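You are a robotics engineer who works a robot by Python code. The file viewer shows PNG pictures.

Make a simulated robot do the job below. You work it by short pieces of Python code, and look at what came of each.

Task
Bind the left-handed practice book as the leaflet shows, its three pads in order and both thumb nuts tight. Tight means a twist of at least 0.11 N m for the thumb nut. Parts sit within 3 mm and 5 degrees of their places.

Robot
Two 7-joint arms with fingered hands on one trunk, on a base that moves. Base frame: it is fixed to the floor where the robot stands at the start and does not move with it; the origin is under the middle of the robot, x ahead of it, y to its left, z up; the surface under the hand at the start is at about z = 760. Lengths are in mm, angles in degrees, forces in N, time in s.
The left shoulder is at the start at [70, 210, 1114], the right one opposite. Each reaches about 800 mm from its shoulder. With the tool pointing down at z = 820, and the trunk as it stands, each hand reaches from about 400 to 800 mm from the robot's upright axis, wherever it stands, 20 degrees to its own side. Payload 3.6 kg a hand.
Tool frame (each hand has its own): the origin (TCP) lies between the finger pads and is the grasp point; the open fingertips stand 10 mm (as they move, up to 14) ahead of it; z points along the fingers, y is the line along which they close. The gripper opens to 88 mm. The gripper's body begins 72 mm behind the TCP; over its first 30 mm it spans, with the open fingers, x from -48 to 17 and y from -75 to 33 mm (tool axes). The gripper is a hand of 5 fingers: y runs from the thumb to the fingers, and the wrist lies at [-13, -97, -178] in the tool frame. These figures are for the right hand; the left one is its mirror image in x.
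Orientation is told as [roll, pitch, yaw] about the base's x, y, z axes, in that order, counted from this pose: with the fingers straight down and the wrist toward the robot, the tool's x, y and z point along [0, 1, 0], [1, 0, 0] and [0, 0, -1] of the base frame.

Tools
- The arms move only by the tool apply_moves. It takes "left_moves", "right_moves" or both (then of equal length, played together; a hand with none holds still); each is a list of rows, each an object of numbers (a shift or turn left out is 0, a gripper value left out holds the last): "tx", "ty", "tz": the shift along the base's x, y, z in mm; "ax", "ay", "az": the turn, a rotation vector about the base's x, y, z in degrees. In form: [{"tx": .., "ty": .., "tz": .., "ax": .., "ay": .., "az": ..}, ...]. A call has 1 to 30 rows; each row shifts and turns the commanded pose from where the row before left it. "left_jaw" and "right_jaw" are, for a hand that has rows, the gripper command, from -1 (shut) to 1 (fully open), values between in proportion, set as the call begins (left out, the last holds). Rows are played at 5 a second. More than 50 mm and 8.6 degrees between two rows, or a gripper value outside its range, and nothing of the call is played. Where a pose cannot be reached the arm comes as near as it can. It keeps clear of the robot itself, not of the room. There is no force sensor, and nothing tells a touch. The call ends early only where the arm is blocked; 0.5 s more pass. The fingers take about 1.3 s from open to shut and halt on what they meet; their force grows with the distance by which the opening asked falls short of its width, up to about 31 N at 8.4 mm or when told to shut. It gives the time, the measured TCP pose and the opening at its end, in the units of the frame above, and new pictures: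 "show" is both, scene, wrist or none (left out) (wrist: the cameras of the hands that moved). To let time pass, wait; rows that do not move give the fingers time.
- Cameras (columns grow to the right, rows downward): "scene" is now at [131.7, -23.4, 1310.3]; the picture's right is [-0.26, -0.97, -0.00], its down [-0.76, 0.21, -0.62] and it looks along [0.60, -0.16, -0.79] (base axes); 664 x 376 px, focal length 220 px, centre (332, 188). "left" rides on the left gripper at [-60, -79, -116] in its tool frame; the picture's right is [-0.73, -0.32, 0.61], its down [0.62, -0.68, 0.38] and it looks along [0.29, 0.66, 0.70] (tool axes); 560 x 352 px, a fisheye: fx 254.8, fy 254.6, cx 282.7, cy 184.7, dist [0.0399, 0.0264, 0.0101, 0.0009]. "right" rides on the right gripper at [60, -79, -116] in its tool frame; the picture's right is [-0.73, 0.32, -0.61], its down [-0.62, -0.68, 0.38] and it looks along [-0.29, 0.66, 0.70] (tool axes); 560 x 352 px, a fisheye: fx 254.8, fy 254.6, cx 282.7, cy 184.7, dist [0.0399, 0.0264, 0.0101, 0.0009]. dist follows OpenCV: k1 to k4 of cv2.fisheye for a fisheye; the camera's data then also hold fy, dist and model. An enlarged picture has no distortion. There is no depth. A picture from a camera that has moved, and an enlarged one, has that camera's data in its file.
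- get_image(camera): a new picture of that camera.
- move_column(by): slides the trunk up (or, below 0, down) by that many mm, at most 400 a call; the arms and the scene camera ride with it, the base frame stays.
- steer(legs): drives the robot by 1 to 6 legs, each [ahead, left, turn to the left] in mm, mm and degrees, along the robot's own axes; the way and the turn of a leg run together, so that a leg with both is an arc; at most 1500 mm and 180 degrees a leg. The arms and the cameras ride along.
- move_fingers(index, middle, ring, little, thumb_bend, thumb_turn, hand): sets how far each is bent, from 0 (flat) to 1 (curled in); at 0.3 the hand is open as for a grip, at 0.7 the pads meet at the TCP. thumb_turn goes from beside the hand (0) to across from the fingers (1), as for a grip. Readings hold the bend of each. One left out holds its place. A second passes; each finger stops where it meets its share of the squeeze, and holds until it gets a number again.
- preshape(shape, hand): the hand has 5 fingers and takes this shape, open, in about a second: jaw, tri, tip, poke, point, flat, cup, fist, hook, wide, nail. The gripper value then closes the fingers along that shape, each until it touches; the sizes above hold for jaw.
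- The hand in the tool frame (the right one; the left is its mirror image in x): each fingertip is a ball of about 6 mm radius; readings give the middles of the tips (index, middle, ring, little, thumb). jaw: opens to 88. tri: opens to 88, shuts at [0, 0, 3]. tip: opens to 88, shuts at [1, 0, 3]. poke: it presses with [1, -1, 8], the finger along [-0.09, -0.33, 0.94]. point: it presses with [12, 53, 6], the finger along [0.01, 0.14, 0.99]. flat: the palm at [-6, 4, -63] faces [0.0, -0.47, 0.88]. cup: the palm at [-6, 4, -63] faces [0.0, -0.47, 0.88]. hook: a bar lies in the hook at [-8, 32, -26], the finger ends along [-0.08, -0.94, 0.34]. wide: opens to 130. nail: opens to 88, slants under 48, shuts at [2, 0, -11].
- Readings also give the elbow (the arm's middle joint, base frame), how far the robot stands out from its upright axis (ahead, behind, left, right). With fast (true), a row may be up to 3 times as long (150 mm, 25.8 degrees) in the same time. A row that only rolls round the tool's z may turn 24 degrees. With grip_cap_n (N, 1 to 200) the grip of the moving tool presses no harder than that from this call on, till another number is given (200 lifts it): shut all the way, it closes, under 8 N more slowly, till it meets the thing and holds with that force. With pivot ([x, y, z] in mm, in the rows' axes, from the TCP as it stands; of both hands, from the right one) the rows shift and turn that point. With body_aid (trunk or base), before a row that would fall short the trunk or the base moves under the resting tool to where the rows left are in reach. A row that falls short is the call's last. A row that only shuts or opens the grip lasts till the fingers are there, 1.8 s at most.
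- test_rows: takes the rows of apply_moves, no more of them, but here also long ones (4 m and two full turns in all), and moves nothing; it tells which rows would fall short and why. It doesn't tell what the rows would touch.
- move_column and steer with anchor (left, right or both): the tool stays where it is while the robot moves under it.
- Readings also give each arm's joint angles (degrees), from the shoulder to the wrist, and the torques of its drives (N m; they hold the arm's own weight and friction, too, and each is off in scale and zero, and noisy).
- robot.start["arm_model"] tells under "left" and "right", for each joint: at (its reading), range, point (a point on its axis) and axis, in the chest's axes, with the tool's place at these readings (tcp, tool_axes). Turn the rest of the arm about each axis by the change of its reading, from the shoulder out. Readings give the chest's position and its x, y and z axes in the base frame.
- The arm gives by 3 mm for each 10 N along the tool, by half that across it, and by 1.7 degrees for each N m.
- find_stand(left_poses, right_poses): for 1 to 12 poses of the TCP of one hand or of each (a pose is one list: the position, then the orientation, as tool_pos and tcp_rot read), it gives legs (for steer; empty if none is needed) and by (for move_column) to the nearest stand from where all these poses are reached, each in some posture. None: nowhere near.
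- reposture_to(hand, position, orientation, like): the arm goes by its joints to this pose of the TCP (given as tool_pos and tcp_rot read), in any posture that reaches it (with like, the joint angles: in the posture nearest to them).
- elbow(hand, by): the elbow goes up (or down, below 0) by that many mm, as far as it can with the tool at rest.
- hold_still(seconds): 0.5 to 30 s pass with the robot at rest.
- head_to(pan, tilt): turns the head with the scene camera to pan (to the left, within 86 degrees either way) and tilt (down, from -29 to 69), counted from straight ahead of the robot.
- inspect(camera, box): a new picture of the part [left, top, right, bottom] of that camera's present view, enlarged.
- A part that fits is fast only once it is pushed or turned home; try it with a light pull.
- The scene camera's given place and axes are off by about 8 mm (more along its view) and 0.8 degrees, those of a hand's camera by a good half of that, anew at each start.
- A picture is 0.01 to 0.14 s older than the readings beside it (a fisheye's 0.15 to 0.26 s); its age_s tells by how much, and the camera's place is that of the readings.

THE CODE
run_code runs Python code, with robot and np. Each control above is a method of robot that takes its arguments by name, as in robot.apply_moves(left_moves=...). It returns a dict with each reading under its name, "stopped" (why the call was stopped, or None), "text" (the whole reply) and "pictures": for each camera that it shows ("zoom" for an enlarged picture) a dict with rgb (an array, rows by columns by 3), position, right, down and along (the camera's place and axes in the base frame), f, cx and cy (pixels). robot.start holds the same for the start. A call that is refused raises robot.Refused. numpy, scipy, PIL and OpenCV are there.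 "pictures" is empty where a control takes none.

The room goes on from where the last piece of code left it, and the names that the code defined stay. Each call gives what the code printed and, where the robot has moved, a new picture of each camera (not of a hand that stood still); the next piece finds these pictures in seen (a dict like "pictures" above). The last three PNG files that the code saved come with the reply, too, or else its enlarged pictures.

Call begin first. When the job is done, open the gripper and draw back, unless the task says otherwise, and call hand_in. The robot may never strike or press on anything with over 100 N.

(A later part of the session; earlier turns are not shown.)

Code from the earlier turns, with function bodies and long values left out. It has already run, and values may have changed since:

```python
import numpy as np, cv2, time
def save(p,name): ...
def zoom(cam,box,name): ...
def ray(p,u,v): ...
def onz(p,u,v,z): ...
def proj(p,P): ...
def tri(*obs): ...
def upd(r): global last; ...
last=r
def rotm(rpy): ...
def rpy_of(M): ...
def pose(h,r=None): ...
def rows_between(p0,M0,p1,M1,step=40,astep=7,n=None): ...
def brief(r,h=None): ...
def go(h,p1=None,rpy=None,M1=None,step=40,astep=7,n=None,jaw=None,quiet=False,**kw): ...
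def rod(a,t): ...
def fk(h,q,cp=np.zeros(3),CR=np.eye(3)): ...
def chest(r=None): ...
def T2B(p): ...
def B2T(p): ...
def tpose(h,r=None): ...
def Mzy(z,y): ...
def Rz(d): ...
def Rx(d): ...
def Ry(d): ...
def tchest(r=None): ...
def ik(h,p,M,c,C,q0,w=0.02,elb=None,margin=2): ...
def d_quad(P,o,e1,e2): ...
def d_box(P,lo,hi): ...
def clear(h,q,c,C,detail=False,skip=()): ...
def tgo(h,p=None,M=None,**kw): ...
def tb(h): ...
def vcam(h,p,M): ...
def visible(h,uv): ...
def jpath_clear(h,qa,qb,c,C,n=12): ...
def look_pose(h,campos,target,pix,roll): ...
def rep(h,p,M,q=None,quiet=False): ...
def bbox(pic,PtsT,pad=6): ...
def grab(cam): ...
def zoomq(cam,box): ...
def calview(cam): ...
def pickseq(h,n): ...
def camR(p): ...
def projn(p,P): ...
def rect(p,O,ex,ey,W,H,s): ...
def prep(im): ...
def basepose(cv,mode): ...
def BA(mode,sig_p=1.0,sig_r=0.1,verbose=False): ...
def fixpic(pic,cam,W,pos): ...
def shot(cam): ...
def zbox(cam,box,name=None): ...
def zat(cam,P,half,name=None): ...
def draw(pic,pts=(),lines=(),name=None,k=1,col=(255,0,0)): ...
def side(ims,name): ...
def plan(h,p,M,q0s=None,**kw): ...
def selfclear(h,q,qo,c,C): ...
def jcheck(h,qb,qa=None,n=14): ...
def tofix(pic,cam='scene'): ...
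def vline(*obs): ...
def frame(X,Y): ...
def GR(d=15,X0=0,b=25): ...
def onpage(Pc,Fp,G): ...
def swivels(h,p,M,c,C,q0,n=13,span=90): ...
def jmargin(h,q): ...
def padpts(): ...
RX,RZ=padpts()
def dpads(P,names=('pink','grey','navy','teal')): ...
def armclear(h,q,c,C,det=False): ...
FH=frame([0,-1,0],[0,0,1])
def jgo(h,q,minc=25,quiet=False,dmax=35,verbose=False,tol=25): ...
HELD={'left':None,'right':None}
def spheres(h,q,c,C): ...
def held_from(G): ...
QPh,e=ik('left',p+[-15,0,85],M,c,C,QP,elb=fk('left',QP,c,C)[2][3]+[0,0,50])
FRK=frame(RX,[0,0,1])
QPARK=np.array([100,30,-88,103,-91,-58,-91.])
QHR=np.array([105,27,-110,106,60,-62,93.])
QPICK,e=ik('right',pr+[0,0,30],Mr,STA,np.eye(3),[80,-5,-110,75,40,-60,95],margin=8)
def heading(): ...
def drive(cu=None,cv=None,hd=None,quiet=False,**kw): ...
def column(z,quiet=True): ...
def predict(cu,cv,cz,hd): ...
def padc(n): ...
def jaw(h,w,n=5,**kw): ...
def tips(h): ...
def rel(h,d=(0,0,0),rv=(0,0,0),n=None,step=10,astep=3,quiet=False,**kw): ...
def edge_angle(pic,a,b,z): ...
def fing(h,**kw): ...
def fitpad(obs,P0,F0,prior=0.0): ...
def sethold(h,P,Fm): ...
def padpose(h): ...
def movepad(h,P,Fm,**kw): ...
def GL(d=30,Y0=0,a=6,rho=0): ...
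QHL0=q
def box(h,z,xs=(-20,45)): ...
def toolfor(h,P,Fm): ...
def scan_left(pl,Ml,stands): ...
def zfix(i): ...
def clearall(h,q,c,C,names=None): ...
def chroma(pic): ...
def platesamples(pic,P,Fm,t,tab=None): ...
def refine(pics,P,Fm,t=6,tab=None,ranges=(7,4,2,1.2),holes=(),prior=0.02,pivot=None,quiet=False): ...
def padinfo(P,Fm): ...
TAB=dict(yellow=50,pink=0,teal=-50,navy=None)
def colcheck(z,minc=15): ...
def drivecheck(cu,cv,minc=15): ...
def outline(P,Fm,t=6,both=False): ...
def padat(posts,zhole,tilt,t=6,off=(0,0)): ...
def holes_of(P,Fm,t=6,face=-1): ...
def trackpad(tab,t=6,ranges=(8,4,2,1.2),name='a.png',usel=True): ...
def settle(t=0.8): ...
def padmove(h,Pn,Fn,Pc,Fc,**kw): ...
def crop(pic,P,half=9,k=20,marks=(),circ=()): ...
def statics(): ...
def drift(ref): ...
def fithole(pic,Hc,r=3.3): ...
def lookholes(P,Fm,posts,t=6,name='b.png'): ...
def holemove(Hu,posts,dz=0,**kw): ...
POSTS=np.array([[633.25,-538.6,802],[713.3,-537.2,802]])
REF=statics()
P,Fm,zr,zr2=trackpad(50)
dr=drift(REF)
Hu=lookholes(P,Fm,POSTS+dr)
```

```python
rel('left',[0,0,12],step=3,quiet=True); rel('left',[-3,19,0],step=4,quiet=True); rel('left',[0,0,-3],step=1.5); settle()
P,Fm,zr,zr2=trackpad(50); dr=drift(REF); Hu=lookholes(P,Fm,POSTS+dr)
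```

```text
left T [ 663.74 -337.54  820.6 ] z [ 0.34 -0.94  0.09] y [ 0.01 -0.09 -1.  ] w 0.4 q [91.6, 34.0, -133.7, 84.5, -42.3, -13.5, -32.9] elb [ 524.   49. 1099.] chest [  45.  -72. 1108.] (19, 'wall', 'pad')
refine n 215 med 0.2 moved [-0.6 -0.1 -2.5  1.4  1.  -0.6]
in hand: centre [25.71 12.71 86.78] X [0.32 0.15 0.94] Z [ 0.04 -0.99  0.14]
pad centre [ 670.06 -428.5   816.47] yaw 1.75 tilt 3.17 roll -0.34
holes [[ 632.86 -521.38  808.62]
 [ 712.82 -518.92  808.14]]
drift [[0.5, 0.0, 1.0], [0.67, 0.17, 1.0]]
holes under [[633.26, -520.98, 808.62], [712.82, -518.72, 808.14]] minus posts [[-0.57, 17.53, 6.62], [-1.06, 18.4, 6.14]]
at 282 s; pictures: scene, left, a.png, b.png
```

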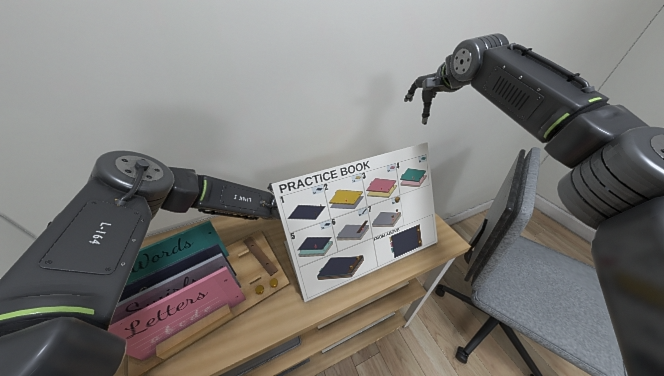

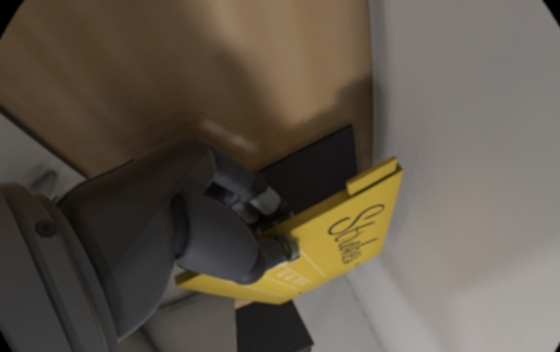

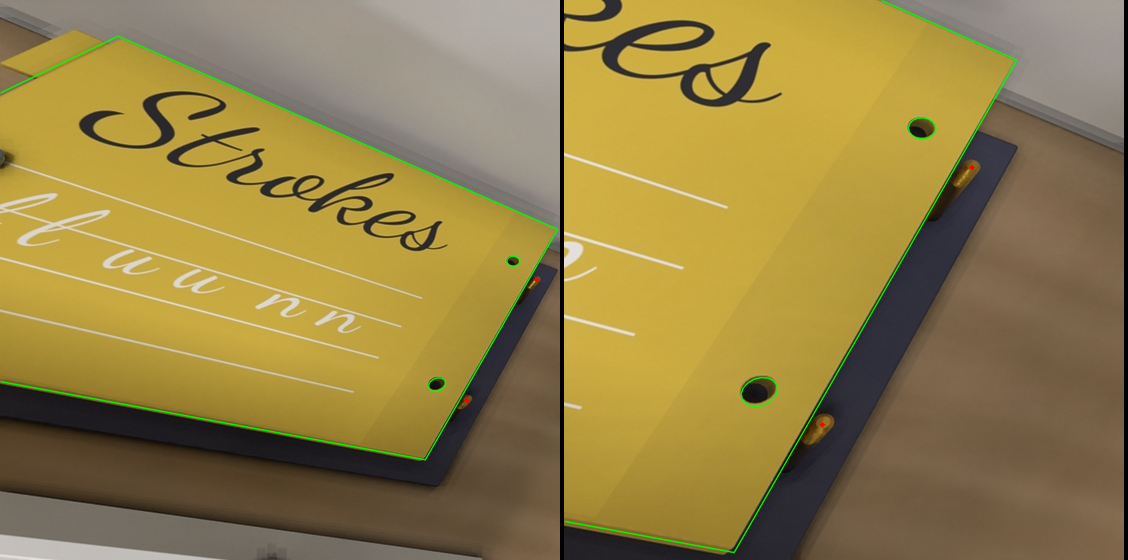

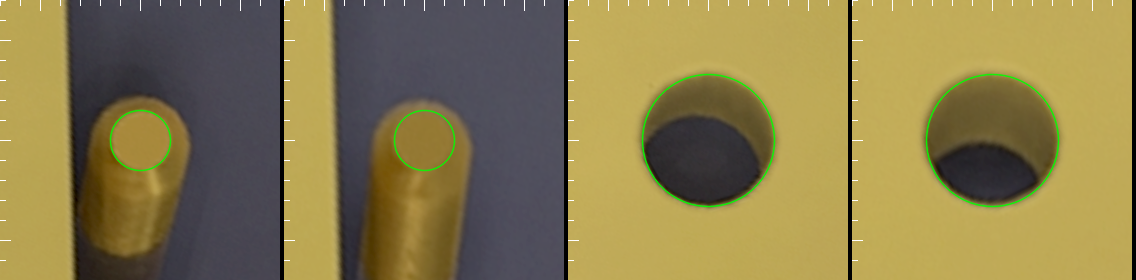

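```python
def measure(tab,t=6):
    R=shot('right'); L=shot('left'); Pp,Fp=padpose('left'); zr=zat('right',Pp+[0,-10,0],125); zr2=zat('right',holes_of(Pp,Fp).mean(0)+[0,-8,0],62)
    pv=np.array([-89,-2,0.])
    P,Fm=refine([zr,zr2,R,L],Pp,Fp,t=t,tab=tab,ranges=(6,3,1.5),pivot=(pv,Pp+Fp@pv,0.5),quiet=True)
    p,M=tpose('left'); HELD['left']=(M.T@(P-p),M.T@Fm)
    Ht=holes_of(P,Fm,t,1); zz=[zat('right',Ht[i],28) for i in (0,1)]; Hm=np.array([fithole(zz[i],Ht[i]) for i in (0,1)])
    out=[]
    for a,b in zip(REF,statics()):
        a=cv2.GaussianBlur(a.astype(np.float32),(0,0),1.2);b=cv2.GaussianBlur(b.astype(np.float32),(0,0),1.2)
        m=cv2.matchTemplate(b,a[40:200,40:200],cv2.TM_CCOEFF_NORMED);_,mv,_,(x,y)=cv2.minMaxLoc(m); out.append([-(y-40)/6,-(x-40)/6,0])
    return P,Fm,Hm-Fm[:,2]*t-np.mean(out,0),zz,Hm,zr2
def servo(posts,tab,t=6,iters=14,zstop=799.5):
    zprev=None;stall=0
    for it in range(iters):
        P,Fm,Hu,zz,Hm,zr2=measure(tab,t); e=Hu-posts; gap=e[:,2].min(); em=np.linalg.norm(e[:,:2],axis=1).max()
        print(it,'err',e.round(1).tolist(),'tilt',round(-np.degrees(np.arcsin(Fm[2,0])),1),'tcp',tpose('left')[0].round(1))
        if Hu[:,2].max()<zstop: print('entered'); break
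        if gap<0.6 and em>2.0: dz=3.0
        elif em>5: dz=-min(max(gap-4,0),3)
        elif em>1.0: dz=-min(max(gap-1.5,0),1.2)
        else: dz=-1.5 if gap>1 else -2.5
        a=np.degrees(np.arctan2(*(posts[1]-posts[0])[1::-1])-np.arctan2(*(Hu[1]-Hu[0])[1::-1])); g=1.0 if em>5 else 0.75
        a=a*g if abs(a)>0.35 else 0; d=-e.mean(0)*g
        if gap<-0.8: a=0;d=d*0.4
        d[2]=dz; p,M=tpose('left'); arm=p-Hu.mean(0); d=d+Rz(a)@arm-arm
        rel('left',d,[0,0,a],n=max(3,int(np.linalg.norm(d)/3)),quiet=True); settle(0.7)
        if last['stopped']: print('STOPPED');break
    side([draw(zr2,[],outline(P,Fm,t))]+[np.vstack([crop(zz[i],Hm[i],7,circ=[(Hm[i],3.3)]) for i in (1,0)])],'a.png')
    return P,Fm,Hu
POSTS=np.array([[632.95,-538.5,803],[712.75,-537.1,803]])
P,Fm,Hu=servo(POSTS,50)
```

```text
0 err [[-0.2, 17.4, 5.7], [-0.5, 18.4, 5.2]] tilt 3.2 tcp [ 664.  -337.4  820.6]
1 err [[-0.6, 0.9, 4.3], [-0.8, 0.5, 4.5]] tilt 3.3 tcp [ 666.5 -353.8  819.2]
2 err [[-0.3, 0.6, 2.0], [-0.4, 0.0, 2.1]] tilt 3.3 tcp [ 667.2 -354.6  816.4]
3 err [[1.1, -0.3, -0.1], [1.0, 0.2, 0.5]] tilt 3.7 tcp [ 665.9 -354.3  815.7]
4 err [[0.3, -0.2, -0.9], [0.2, -0.3, 0.1]] tilt 3.6 tcp [ 666.  -354.5  814. ]
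5 err [[-0.1, -0.7, -1.8], [-0.2, -0.7, -1.2]] tilt 3.6 tcp [ 665.7 -355.7  813.4]
6 err [[-1.2, 1.0, -2.0], [-1.3, 0.6, -2.7]] tilt 3.1 tcp [ 665.5 -353.9  811.8]
7 err [[-1.0, -0.3, -3.7], [-1.0, -0.5, -4.0]] tilt 3.3 tcp [ 665.8 -355.6  809.7]
entered
at 294 s; pictures: scene, left, a.png
```

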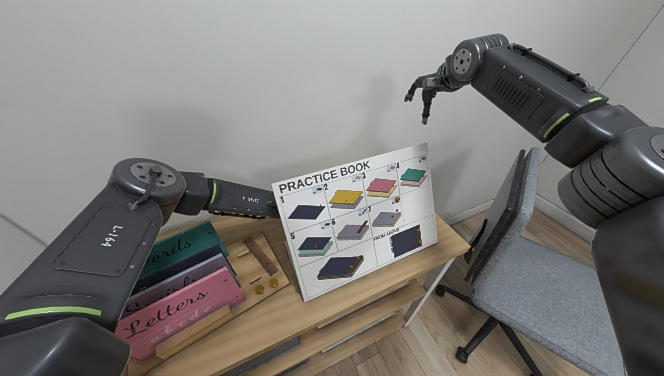

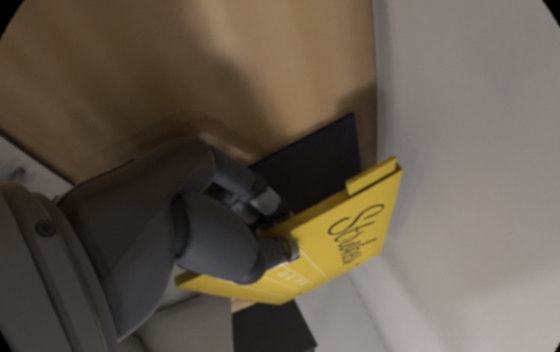

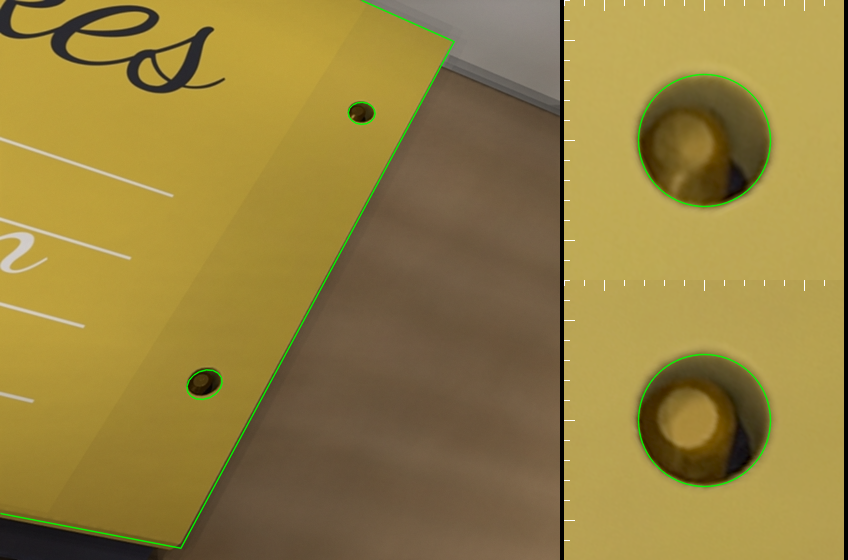

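```python
def tiltdown(deg,dz,Fm,tilt0):
    X=Fm[:,0].copy();X[2]=0;X/=np.linalg.norm(X);Y=np.array([-X[1],X[0],0])
    d=X*180*(np.cos(np.radians(tilt0))-np.cos(np.radians(tilt0+deg)))+[0,0,dz]
    rel('left',d,Y*deg,n=int(max(4,abs(deg)*2,abs(dz)/1.5))); settle()
    print(clearall('left',last['left_joint angles'],*tchest()))
tiltdown(2.5,-2,Fm,3.3)
P,Fm,zr,zr2=trackpad(50,name='b.png')
tiltdown(2.5,-1,Fm,5.8)
P,Fm,zr,zr2=trackpad(50)
```

```text
left T [ 666.43 -356.05  809.2 ] z [ 0.33 -0.94  0.05] y [ 0.   -0.05 -1.  ] w 0.3 q [90.6, 29.8, -133.8, 79.2, -41.4, -10.3, -32.3] elb [ 522.   24. 1089.] chest [  45.  -72. 1108.] (20, 'wall', 'pad')
{'leaf': (33, 'fore'), 'pads': (48, 'fore'), 'wall': (19, 'pad'), 'lwall': (261, 'upper')}
refine n 221 med 0.12 moved [-0.3 -0.4 -2.1  0.1  0.1 -0.3]
in hand: centre [25.75 12.82 87.18] X [0.32 0.15 0.94] Z [ 0.04 -0.99  0.15]
pad centre [ 671.07 -447.36  800.8 ] yaw 0.7 tilt 5.78 roll -0.45
holes [[ 632.16 -539.1   788.86]
 [ 712.15 -538.07  788.24]]
left T [ 667.69 -356.97  808.2 ] z [ 0.33 -0.94  0.01] y [-0.   -0.01 -1.  ] w 0.3 q [93.5, 27.6, -137.9, 79.2, -38.1, -9.4, -32.0] elb [ 521.   11. 1104.] chest [  45.  -73. 1108.] (17, 'table', 'pad')
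{'leaf': (26, 'fore'), 'pads': (60, 'fore'), 'wall': (19, 'pad'), 'lwall': (261, 'upper')}
refine n 220 med 0.17 moved [-0.6  0.7  1.9 -0.9 -0.1 -0.2]
in hand: centre [26.07 10.89 86.31] X [0.32 0.14 0.94] Z [ 0.04 -0.99  0.13]
pad centre [ 671.53 -447.1   797.65] yaw 0.41 tilt 7.46 roll -0.56
holes [[ 632.15 -538.26  783.12]
 [ 712.14 -537.59  782.33]]
at 299 s; pictures: scene, left, b.png, a.png
```

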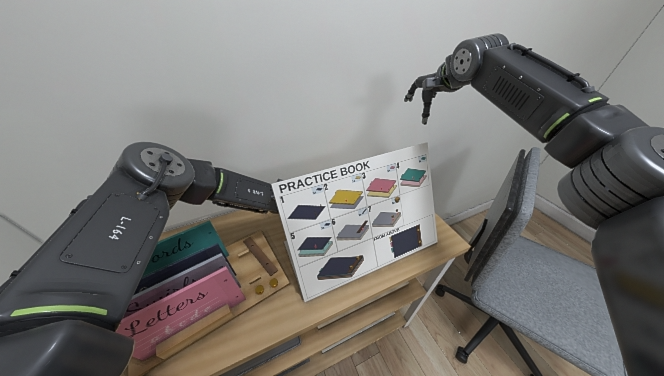

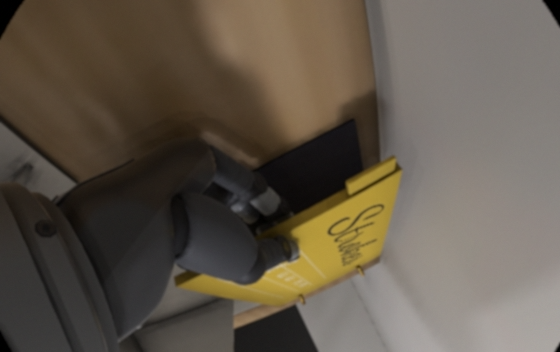

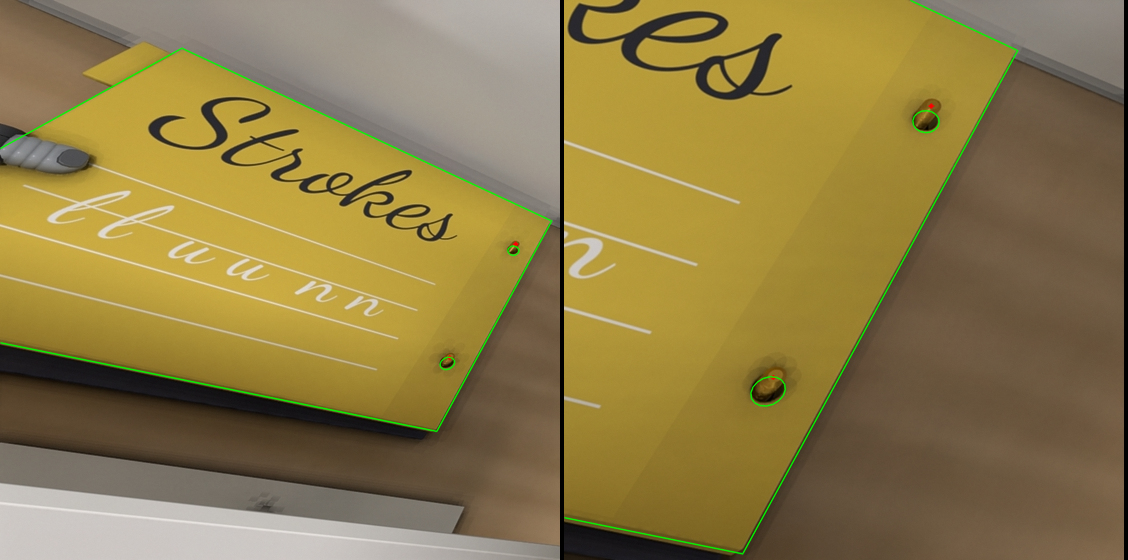

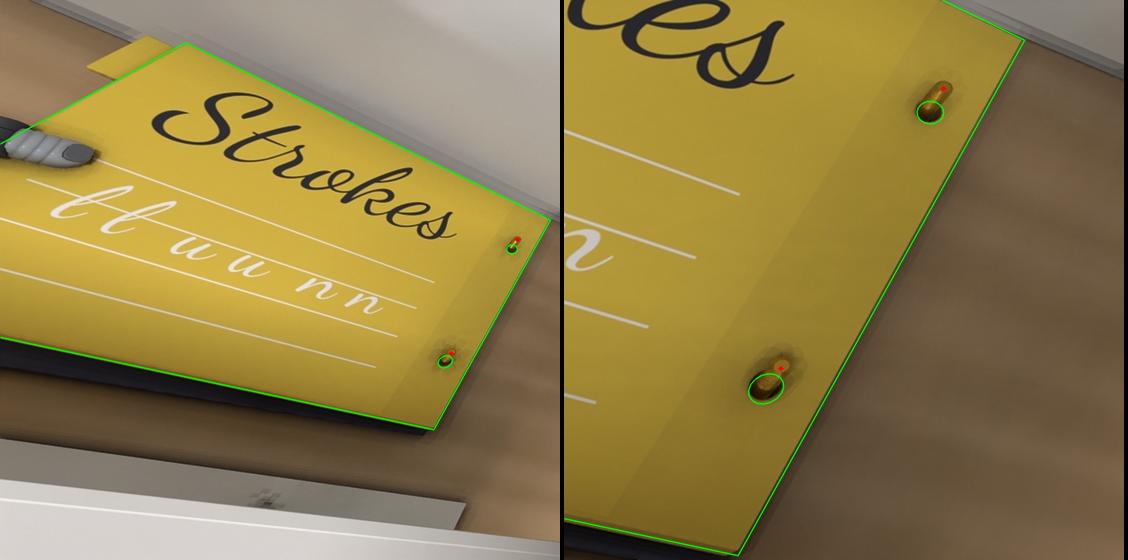

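```python
fing('left',thumb_bend=0.55); settle()
R=shot('right'); L=shot('left'); zr=zat('right',[672,-440,790],140); side([zr,L],'a.png'); print(last['left_fingertips'])
```

```text
left [0.69, 0.68, 1.0, 1.0, 0.6, 1.0] [[-6.7, 5.5, 4.0], [7.1, 7.1, 3.5], [20.9, -4.1, -55.6], [30.1, -3.7, -59.0], [0.8, -22.0, 2.0]] 14.0
[[-6.7, 5.5, 4.0], [7.1, 7.1, 3.5], [20.9, -4.1, -55.6], [30.1, -3.7, -59.0], [0.1, -21.1, 2.1]]
at 301 s; pictures: scene, left, a.png
```

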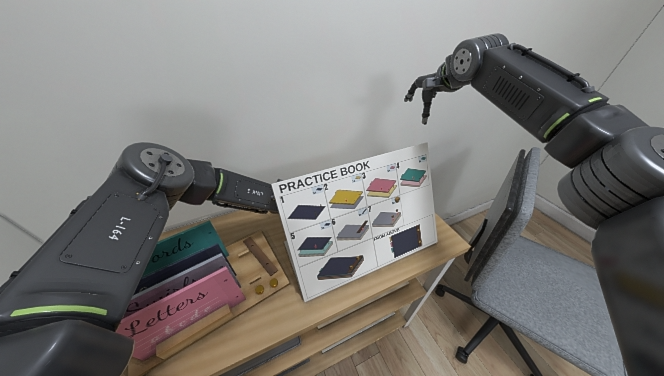

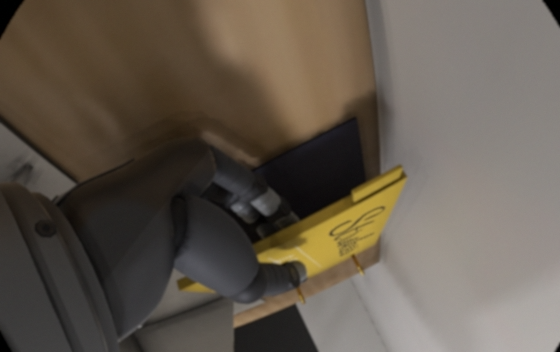

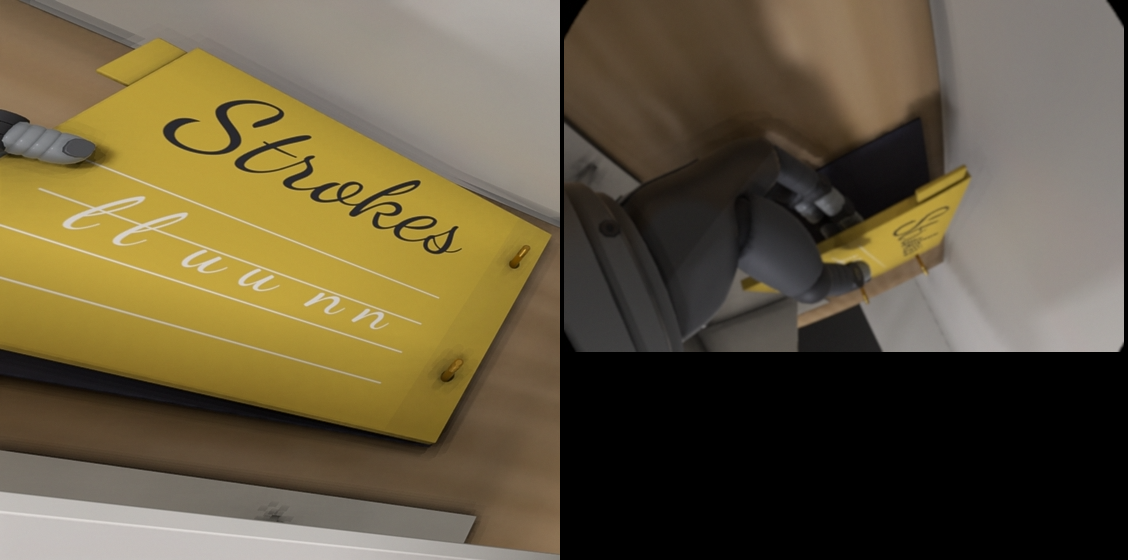

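```python
HELD['left']=None
rel('left',[0,38,0],n=2); settle()
print(clearall('left',last['left_joint angles'],*tchest()))
R=shot('right'); L=shot('left'); zr=zat('right',[672,-440,780],140); side([zr,L],'a.png')
```

```text
left T [ 666.02 -317.88  809.4 ] z [ 0.33 -0.94  0.01] y [-0.   -0.01 -1.  ] w 13.8 q [95.0, 34.3, -138.5, 85.7, -40.3, -10.6, -33.8] elb [ 523.   49. 1110.] chest [  45.  -72. 1108.] (20, 'pads', 'fore')
{'leaf': (48, 'fore'), 'pads': (38, 'fore'), 'wall': (59, 'cam'), 'lwall': (261, 'upper')}
at 302 s; pictures: scene, left, a.png
```

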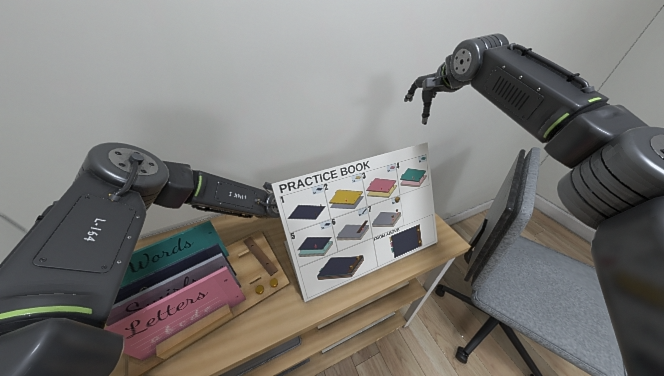

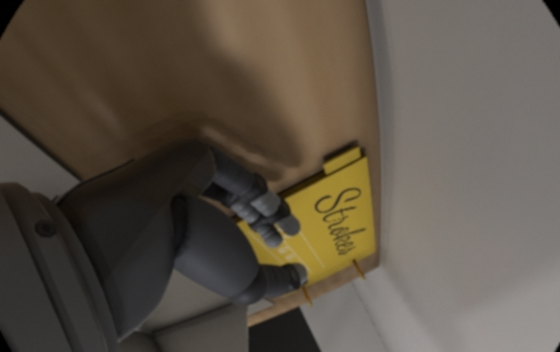

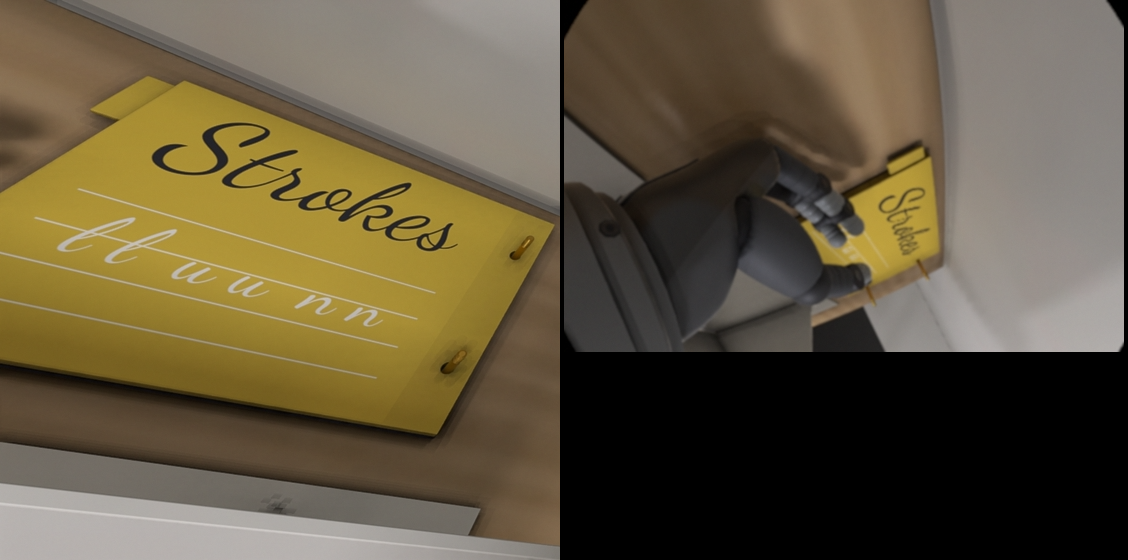

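```python
zr2=zat('right',[673,-530,785],62)
P,Fm=refine([zr,zr2,R,L],*padat(POSTS,762,0),tab=50,ranges=(10,6,3,1.5)); padinfo(P,Fm); print(holes_of(P,Fm))
side([draw(zr,POSTS,outline(P,Fm)),draw(zr2,POSTS,outline(P,Fm))],'a.png')
def leave_corridor():
    colcheck(tchest()[0][2]+35); drivecheck(46,-45); colcheck(1400)
    drive(-100,None,quiet=True); drive(None,-200,quiet=True); tb('left'); tb('right')
leave_corridor()
```

```text
refine n 196 med 0.26 moved [ 1.6  1.9  2.6  0.5 -0.7 -0. ]
pad centre [ 672.8  -443.88  767.59] yaw 1.0 tilt 0.47 roll 0.73
[[ 634.45 -536.53  763.33]
 [ 714.44 -535.14  764.35]]
to 1143.5 {('left', 'leaf'): (34, 'fore'), ('left', 'pads'): (38, 'fore'), ('left', 'wall'): (59, 'cam'), ('right', 'leaf'): (46, 'fing')}
to 46 -45 {('left', 'leaf'): (34, 'fore'), ('left', 'pads'): (40, 'fore'), ('left', 'wall'): (58, 'cam')}
to 1400 {('left', 'leaf'): (29, 'wrist'), ('left', 'pads'): (41, 'fore'), ('left', 'wall'): (58, 'cam')}
left T [ 518.55 -446.18 1099.1 ] z [ 0.33 -0.94  0.01] y [ 0.   -0.01 -1.  ] w 14.7 q [95.0, 34.0, -139.0, 85.6, -40.5, -10.9, -33.6] elb [ 373.  -81. 1399.] chest [-102. -201. 1401.] (53, 'leaf', 'fing')
right T [ 453.29 -720.82 1376.3 ] z [ 0.23 -0.08 -0.97] y [ 0.95 -0.19  0.24] w 82.9 q [101.9, 19.9, -87.2, 47.0, 86.2, -51.9, 7.0] elb [  33. -639. 1462.] chest [-102. -201. 1401.] (260, 'wall', 'fing')
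at 313 s; pictures: scene, right, left, a.png
```

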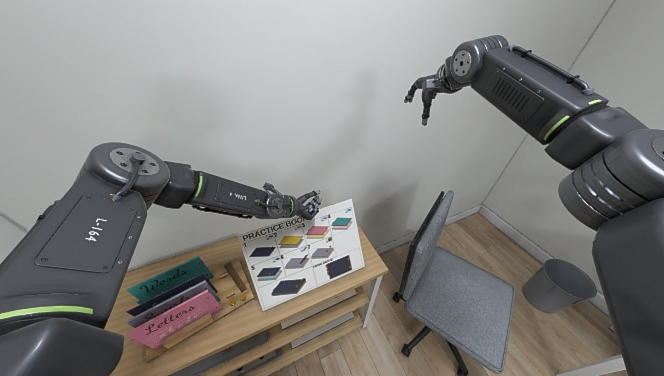

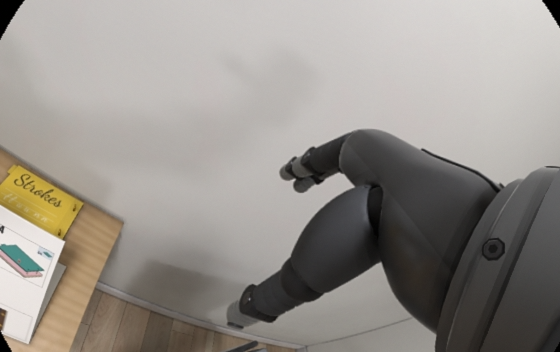

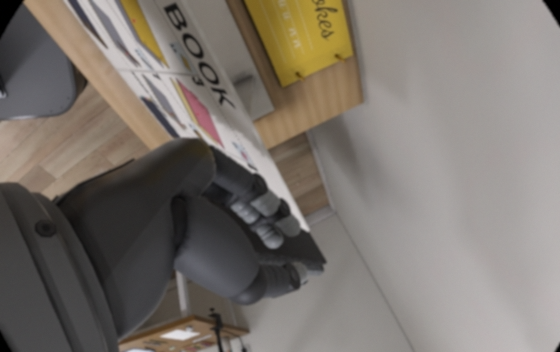

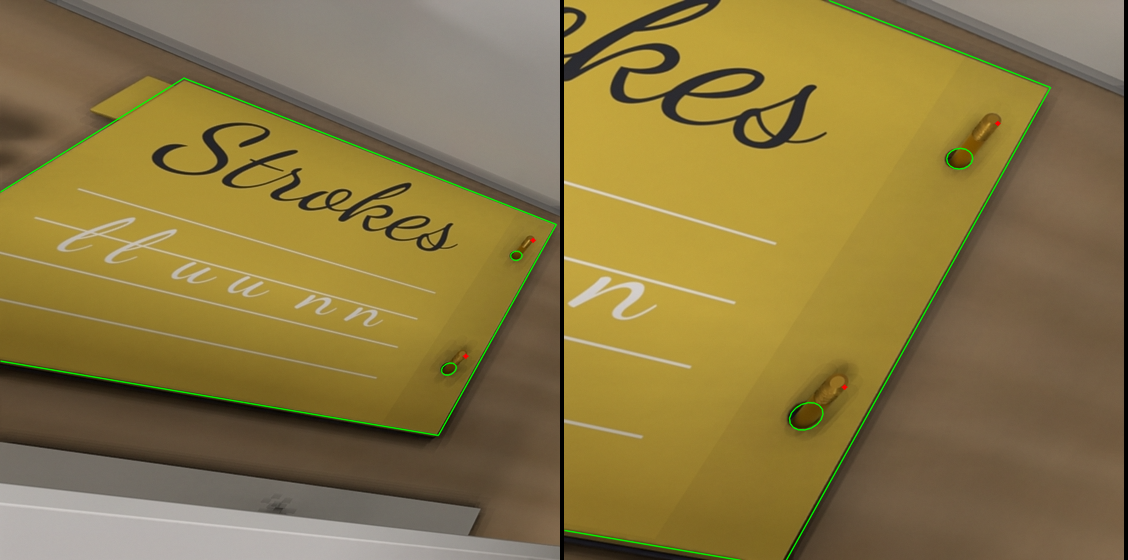

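```python
def to_pick():
    drive(-135,-270,quiet=True)
    assert jgo('left',QPh,quiet=True,minc=20)
    drive(hd=0,quiet=True); upd(robot.head_to(pan=15,tilt=48))
    assert jgo('right',QHR,quiet=True)
    assert jgo('left',QHL0,quiet=True)
    assert jgo('left',QPARK,quiet=True)
    assert jgo('right',QPICK,quiet=True)
    tb('left');tb('right')
to_pick()
```

```text
left T [ 281.31 -286.56 1666.4 ] z [-0.57 -0.58  0.58] y [ 0.73 -0.04  0.68] w 14.7 q [103.5, 30.4, -91.1, 103.4, -88.6, -60.0, -90.8] elb [ 200.   76. 1470.] chest [-135. -269. 1407.] (242, 'lwall', 'elbow')
right T [ 354.    -73.69 1063.7 ] z [-0.03  0.14 -0.99] y [ 0.98  0.19 -0.01] w 82.9 q [66.0, -6.0, -93.1, 75.4, 31.2, -68.7, 84.9] elb [ 208. -414. 1283.] chest [-135. -269. 1407.] (136, 'leaf', 'fing')
at 338 s; pictures: scene, right, left
```

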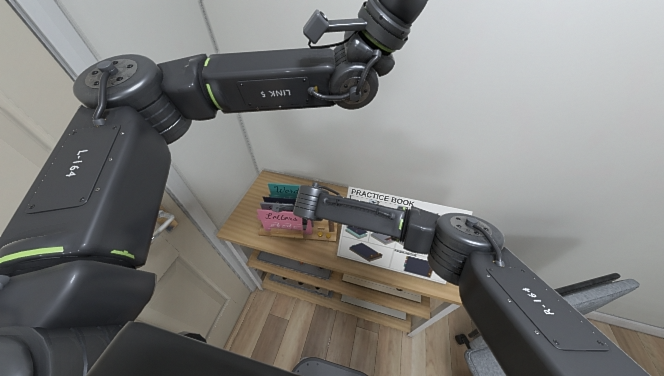

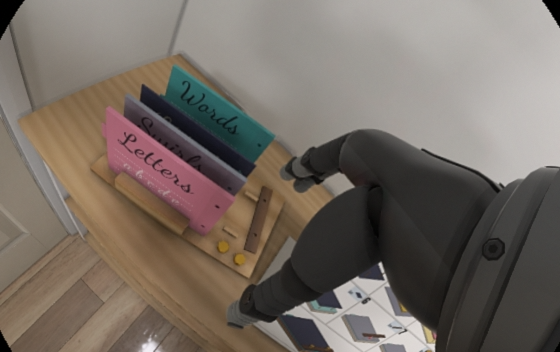

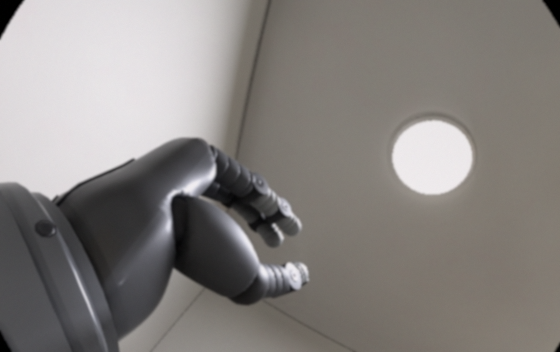

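```python
TH_=dict(pink=6,teal=6,navy=2.5,yellow=6)
def prepick(n,w=20,d=10,b=4):
    G=GR(d=d,b=b); pr,Mr=onpage(padc(n),FRK,G); jaw('right',w)
    zfar=None; shot('right'); zfar=zat('right',padc(n)+[0,0,20],135)
    c,C=tchest(); p,M=tpose('right'); drive(c[0]+pr[0]-p[0],c[1]+pr[1]-p[1],quiet=True)
    column(tchest()[0][2]-(tpose('right')[0][2]-(pr[2]+45)))
    tgo('right',pr+[0,0,28],Mr,step=6,astep=2); settle()
    R=shot('right'); S=shot('scene'); zr=zat('right',padc(n)+[0,0,50],150); zs=zat('scene',padc(n)+[0,0,20],120); z2=zat('right',pr+[0,0,15],55)
    return pr,Mr,R,zr,zs,z2,zfar
def topface(P,Fm,t): return [[P+Fm@np.array([a,74,b]) for a in np.linspace(-105,105,12)] for b in (t/2,-t/2)]
pr,Mr,R,zr,zs,z2,zfar=prepick('pink')
side([draw(z2,tips('right'),topface(padc('pink'),FRK,6)),draw(zs,tips('right'),topface(padc('pink'),FRK,6)+outline(padc('pink'),FRK))],'a.png')
```

```text
right width 19.9 [[7.3, 15.0, 2.8], [-7.1, 15.5, 3.0], [-21.4, -6.7, -46.7], [-30.1, -7.0, -51.2], [0.0, -17.8, 1.6]]
right T [430.56  61.37 935.1 ] z [-0.01  0.07 -1.  ] y [0.98 0.18 0.  ] w 19.9 q [65.7, -8.6, -94.8, 71.1, 30.8, -69.6, 83.2] elb [ 274. -265. 1167.] chest [ -64. -129. 1293.] (9, 'pads', 'fing')
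at 348 s; pictures: scene, right, left, a.png
```

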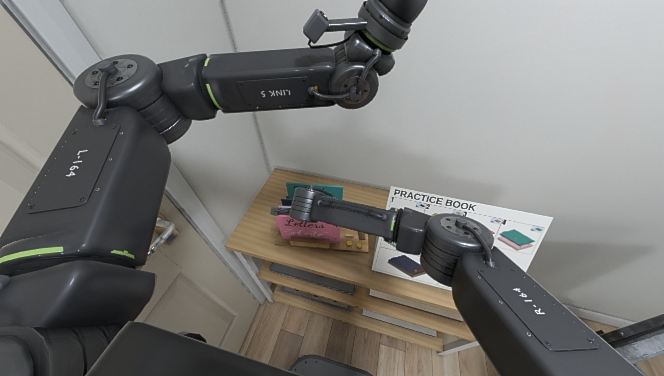

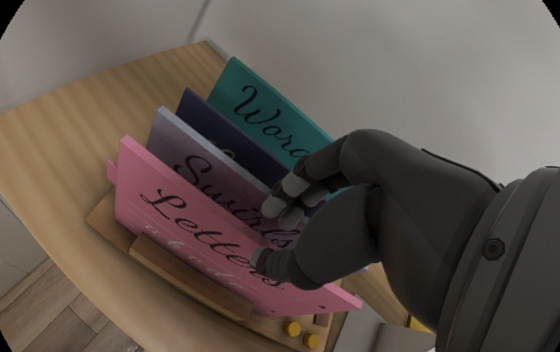

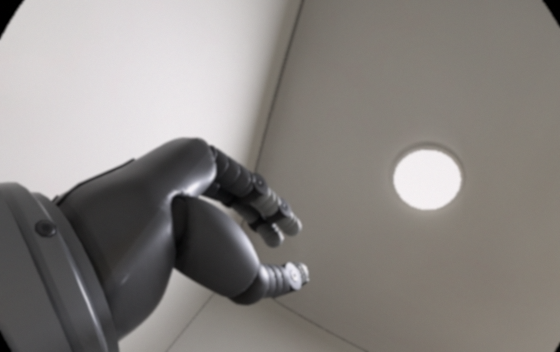

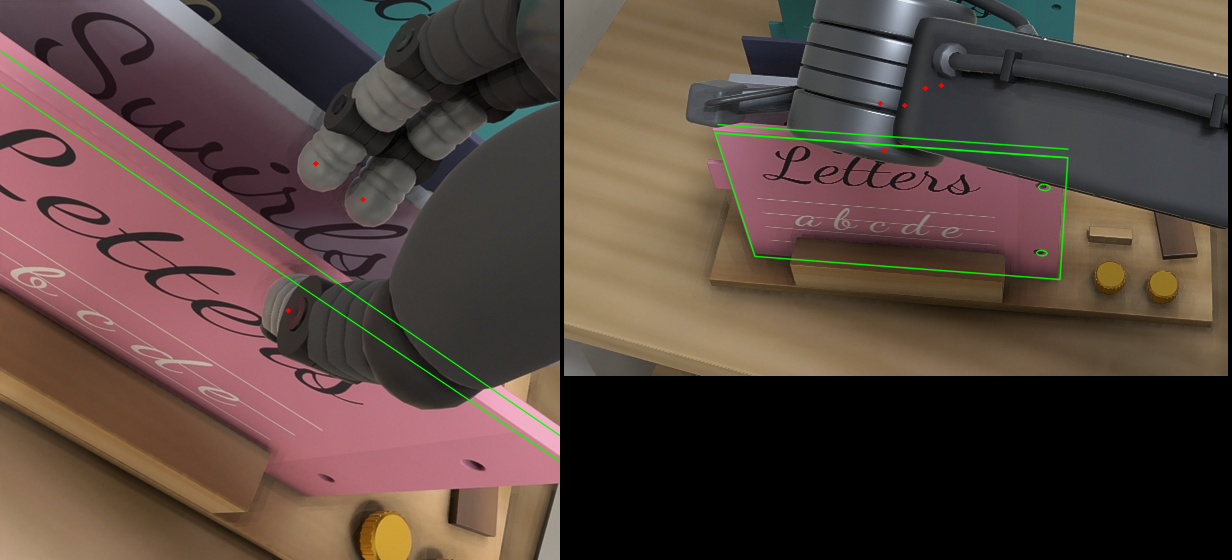

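```python
rel('right',[0,0,-27],step=5); 
Ra=shot('right')
rel('right',-RZ*1.5,quiet=True)
jaw('right',0,n=6)
rel('right',[0,0,45],step=6); settle(); print(last['right_fingertips'])
Rb=shot('right'); side([Ra,Rb],'a.png')
```

```text
right T [431.02  62.35 908.7 ] z [-0.02  0.07 -1.  ] y [ 0.98  0.18 -0.  ] w 19.9 q [61.1, -9.5, -93.5, 67.3, 26.5, -67.4, 81.6] elb [ 262. -258. 1145.] chest [ -64. -129. 1293.] (-18, 'pads', 'fing')
right width 0.9 [[8.0, 5.4, 2.8], [-7.9, 5.9, 3.3], [-21.1, -6.4, -52.7], [-30.1, -5.7, -58.0], [-0.7, -7.4, 1.8]]
right T [433.25  61.68 952.5 ] z [-0.01  0.07 -1.  ] y [0.98 0.18 0.  ] w 0.9 q [64.4, -8.1, -89.9, 72.9, 29.1, -73.0, 79.9] elb [ 276. -266. 1161.] chest [ -64. -129. 1293.] (26, 'pads', 'fing')
[[8.0, 5.4, 2.8], [-7.9, 5.9, 3.3], [-21.2, -4.7, -55.2], [-30.6, -4.1, -58.6], [-0.7, -7.4, 1.8]]
at 355 s; pictures: scene, right, a.png
```

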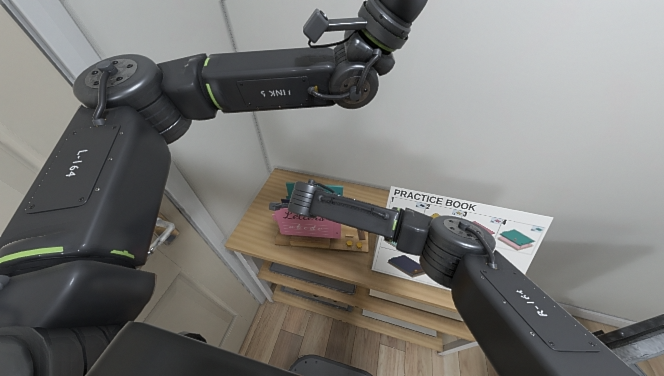

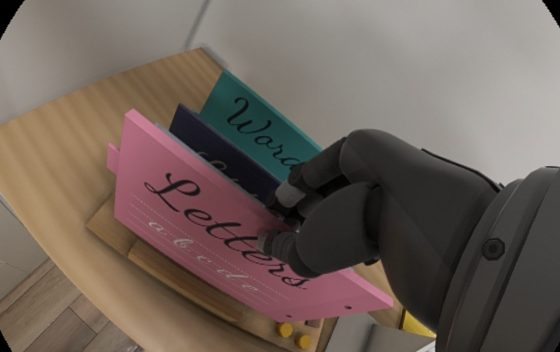

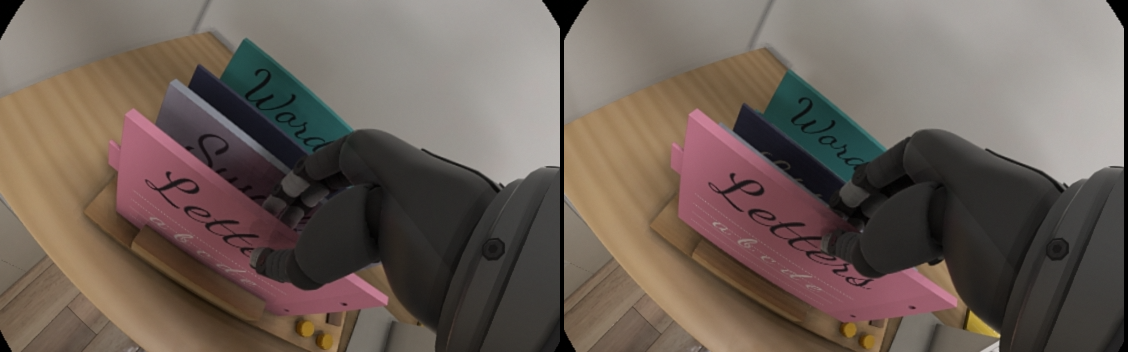

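```python
def fit_right(n,ranges=(8,4,2,1.2),extra=()):
    R=shot('right'); S=shot('scene'); Pp,Fp=padpose('right'); zs=zat('scene',Pp,115); zr=zat('right',Pp,130)
    P,Fm=refine([zs,zr,R]+list(extra),Pp,Fp,t=TH_[n],tab=TAB[n],ranges=ranges); sethold('right',P,Fm); return P,Fm,zs,zr
def to_handover(n,G,d=11,b=4):
    HELD['right']=held_from(GR(d=d,b=b))
    column(1400); rel('right',[0,0,30],step=10,quiet=True)
    drive(-135,None,quiet=True); drive(-135,-270,0,quiet=True); upd(robot.head_to(pan=0,tilt=40))
    assert jgo('right',QHR,quiet=True); settle()
    P,Fm,zs,zr=fit_right(n)
    c,C=tchest(); movepad('right',c+np.array([545,-35,-255]),FH,step=10,astep=3); settle()
    P,Fm,zs,zr=fit_right(n,ranges=(4,2,1.2))
    upd(robot.preshape(shape='tri',hand='left')); jaw('left',44,n=3)
    pl,Ml=onpage(P,Fm,G); c,C=tchest()
    q,e=ik('left',pl-Ml[:,2]*170,Ml,c,C,QHL0); print(q.round(),jcheck('left',q))
    assert jcheck('left',q)[1][0]>30
    assert jgo('left',q,quiet=True)
    tgo('left',pl-Ml[:,2]*50,Ml,step=20,astep=3); settle()
    L=shot('left'); zl=zat('left',P+[0,50,0],90); P2,F2,zs,zr=fit_right(n,ranges=(4,2,1.2),extra=[zl])
    side([draw(zs,tips('left'),outline(P2,F2,TH_[n])),draw(zl,tips('left'),outline(P2,F2,TH_[n]))],'a.png')
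    return P2,F2
GLL=GL(d=18.5,Y0=-12,a=4)
Pp,Fp=to_handover('pink',GLL)
```

```text
refine n 222 med 0.23 moved [-4.3 -0.8  0.7 -1.3  2.6 -0.4]
in hand: centre [-5.04 -4.32 62.  ] X [-1.   -0.01 -0.09] Z [ 0.01 -1.   -0.04]
right T [ 408.27 -303.46 1206.4 ] z [ 0.04  0.1  -0.99] y [1.   0.02 0.04] w 0.6 q [101.7, 29.1, -108.0, 107.8, 54.9, -65.1, 91.8] elb [ 206. -605. 1448.] chest [-138. -269. 1401.] (129, 'leaf', 'pad')
refine n 217 med 0.31 moved [ 1.  -0.  -1.8  1.6  0.3  5.5]
in hand: centre [-5.25 -3.4  63.87] X [-0.99  0.09 -0.06] Z [-0.08 -0.99 -0.06]
left width 43.5 [[-6.3, 28.2, 2.6], [6.7, 27.6, 3.3], [21.2, -5.7, -45.6], [31.2, -7.5, -52.4], [0.0, -29.4, 2.4]]
[  63.   62. -110.   85. -125.  -48.  -73.] ((120, 'lwall', 'elbow'), array([ 68, 129]))
left T [ 394.34 -167.92 1131.6 ] z [ 0.11 -0.99  0.04] y [ 0.99  0.11 -0.01] w 43.6 q [56.3, 52.0, -97.8, 93.3, -110.0, -33.6, -93.6] elb [  99.  167. 1279.] chest [-139. -267. 1397.] (124, 'leaf', 'fing')
refine n 282 med 0.25 moved [-0.1 -0.5 -0.1 -1.6 -0.  -5.2]
in hand: centre [-5.74 -3.56 63.88] X [-1.   -0.   -0.09] Z [ 0.01 -1.   -0.05]
at 380 s; pictures: scene, right, left, a.png
```

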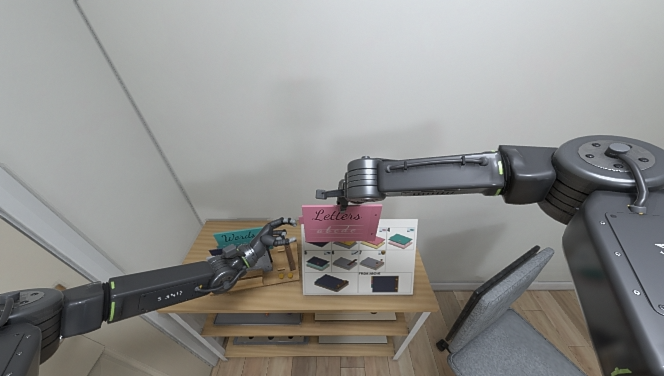

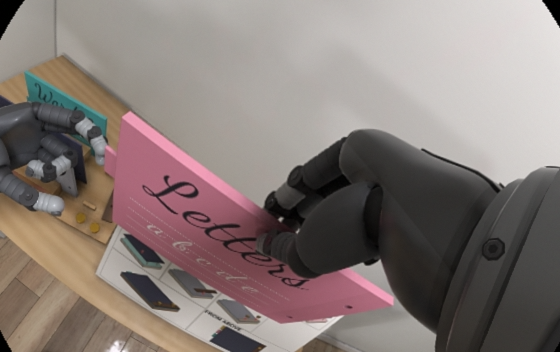

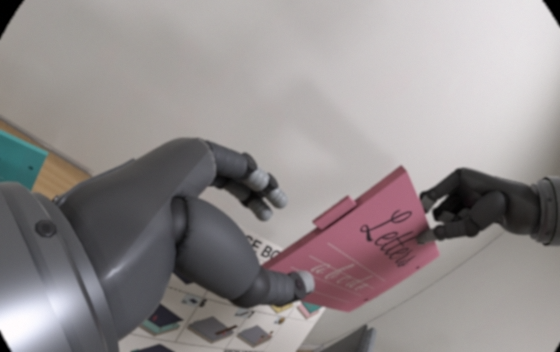

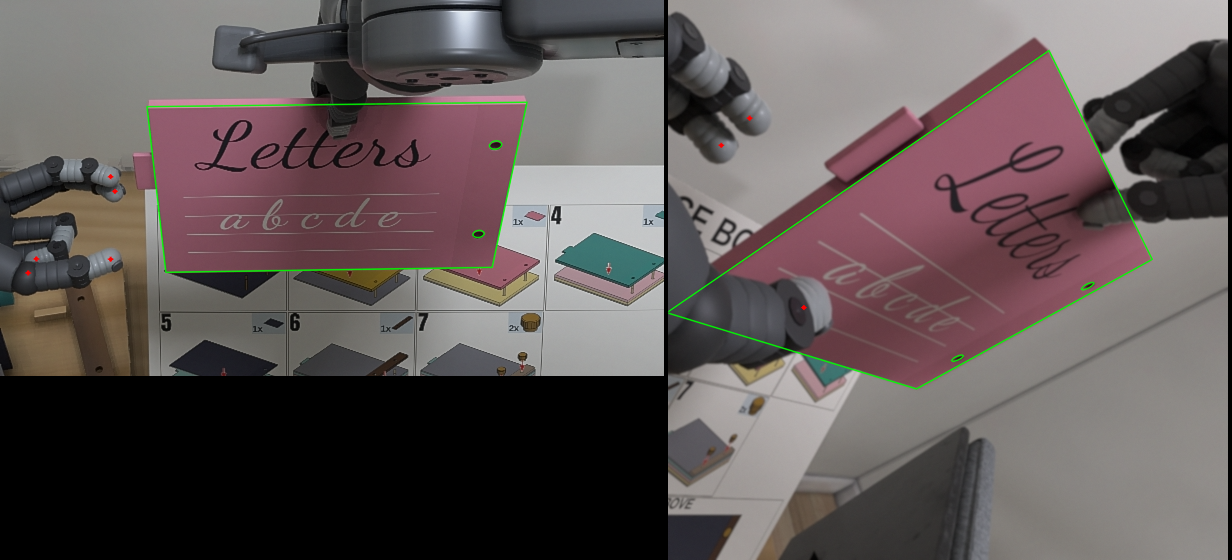

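```python
def left_take(n,G,Pp,Fp):
    pl,Ml=onpage(Pp,Fp,G)
    tgo('left',pl-Ml[:,2]*40,Ml,step=6,astep=2); tgo('left',pl,Ml,step=7); 
    jaw('left',14,n=4); jaw('left',0,n=6); settle()
    L=shot('left');R=shot('right');S=shot('scene'); zs=zat('scene',Pp+[0,30,0],110); zr=zat('right',pl,50)
    side([draw(zs,tips('left'),outline(Pp,Fp,TH_[n])),draw(zr,tips('left'),outline(Pp,Fp,TH_[n]))],'a.png')
left_take('pink',GLL,Pp,Fp)
```

```text
left T [ 404.85 -175.84 1129.4 ] z [ 0.01 -1.    0.06] y [ 1.    0.01 -0.01] w 43.6 q [61.5, 47.8, -103.6, 85.5, -120.1, -38.0, -79.4] elb [ 126.  149. 1283.] chest [-139. -268. 1397.] (112, 'leaf', 'fing')
left T [ 405.74 -214.54 1130.6 ] z [ 0.01 -1.    0.07] y [ 1.    0.01 -0.01] w 43.6 q [58.6, 43.8, -99.3, 86.6, -115.3, -33.9, -86.2] elb [ 130.  132. 1272.] chest [-139. -268. 1397.] (112, 'leaf', 'fing')
left width 10.0 [[-6.3, 11.4, 3.2], [5.8, 9.4, 2.1], [21.8, -5.3, -51.4], [30.4, -6.3, -54.8], [0.2, -10.0, 1.7]]
left width 4.8 [[-6.7, 6.8, 1.7], [7.2, 7.4, 2.2], [21.1, -5.4, -54.7], [30.4, -4.1, -58.5], [0.1, -6.2, 1.1]]
at 387 s; pictures: scene, left, a.png
```

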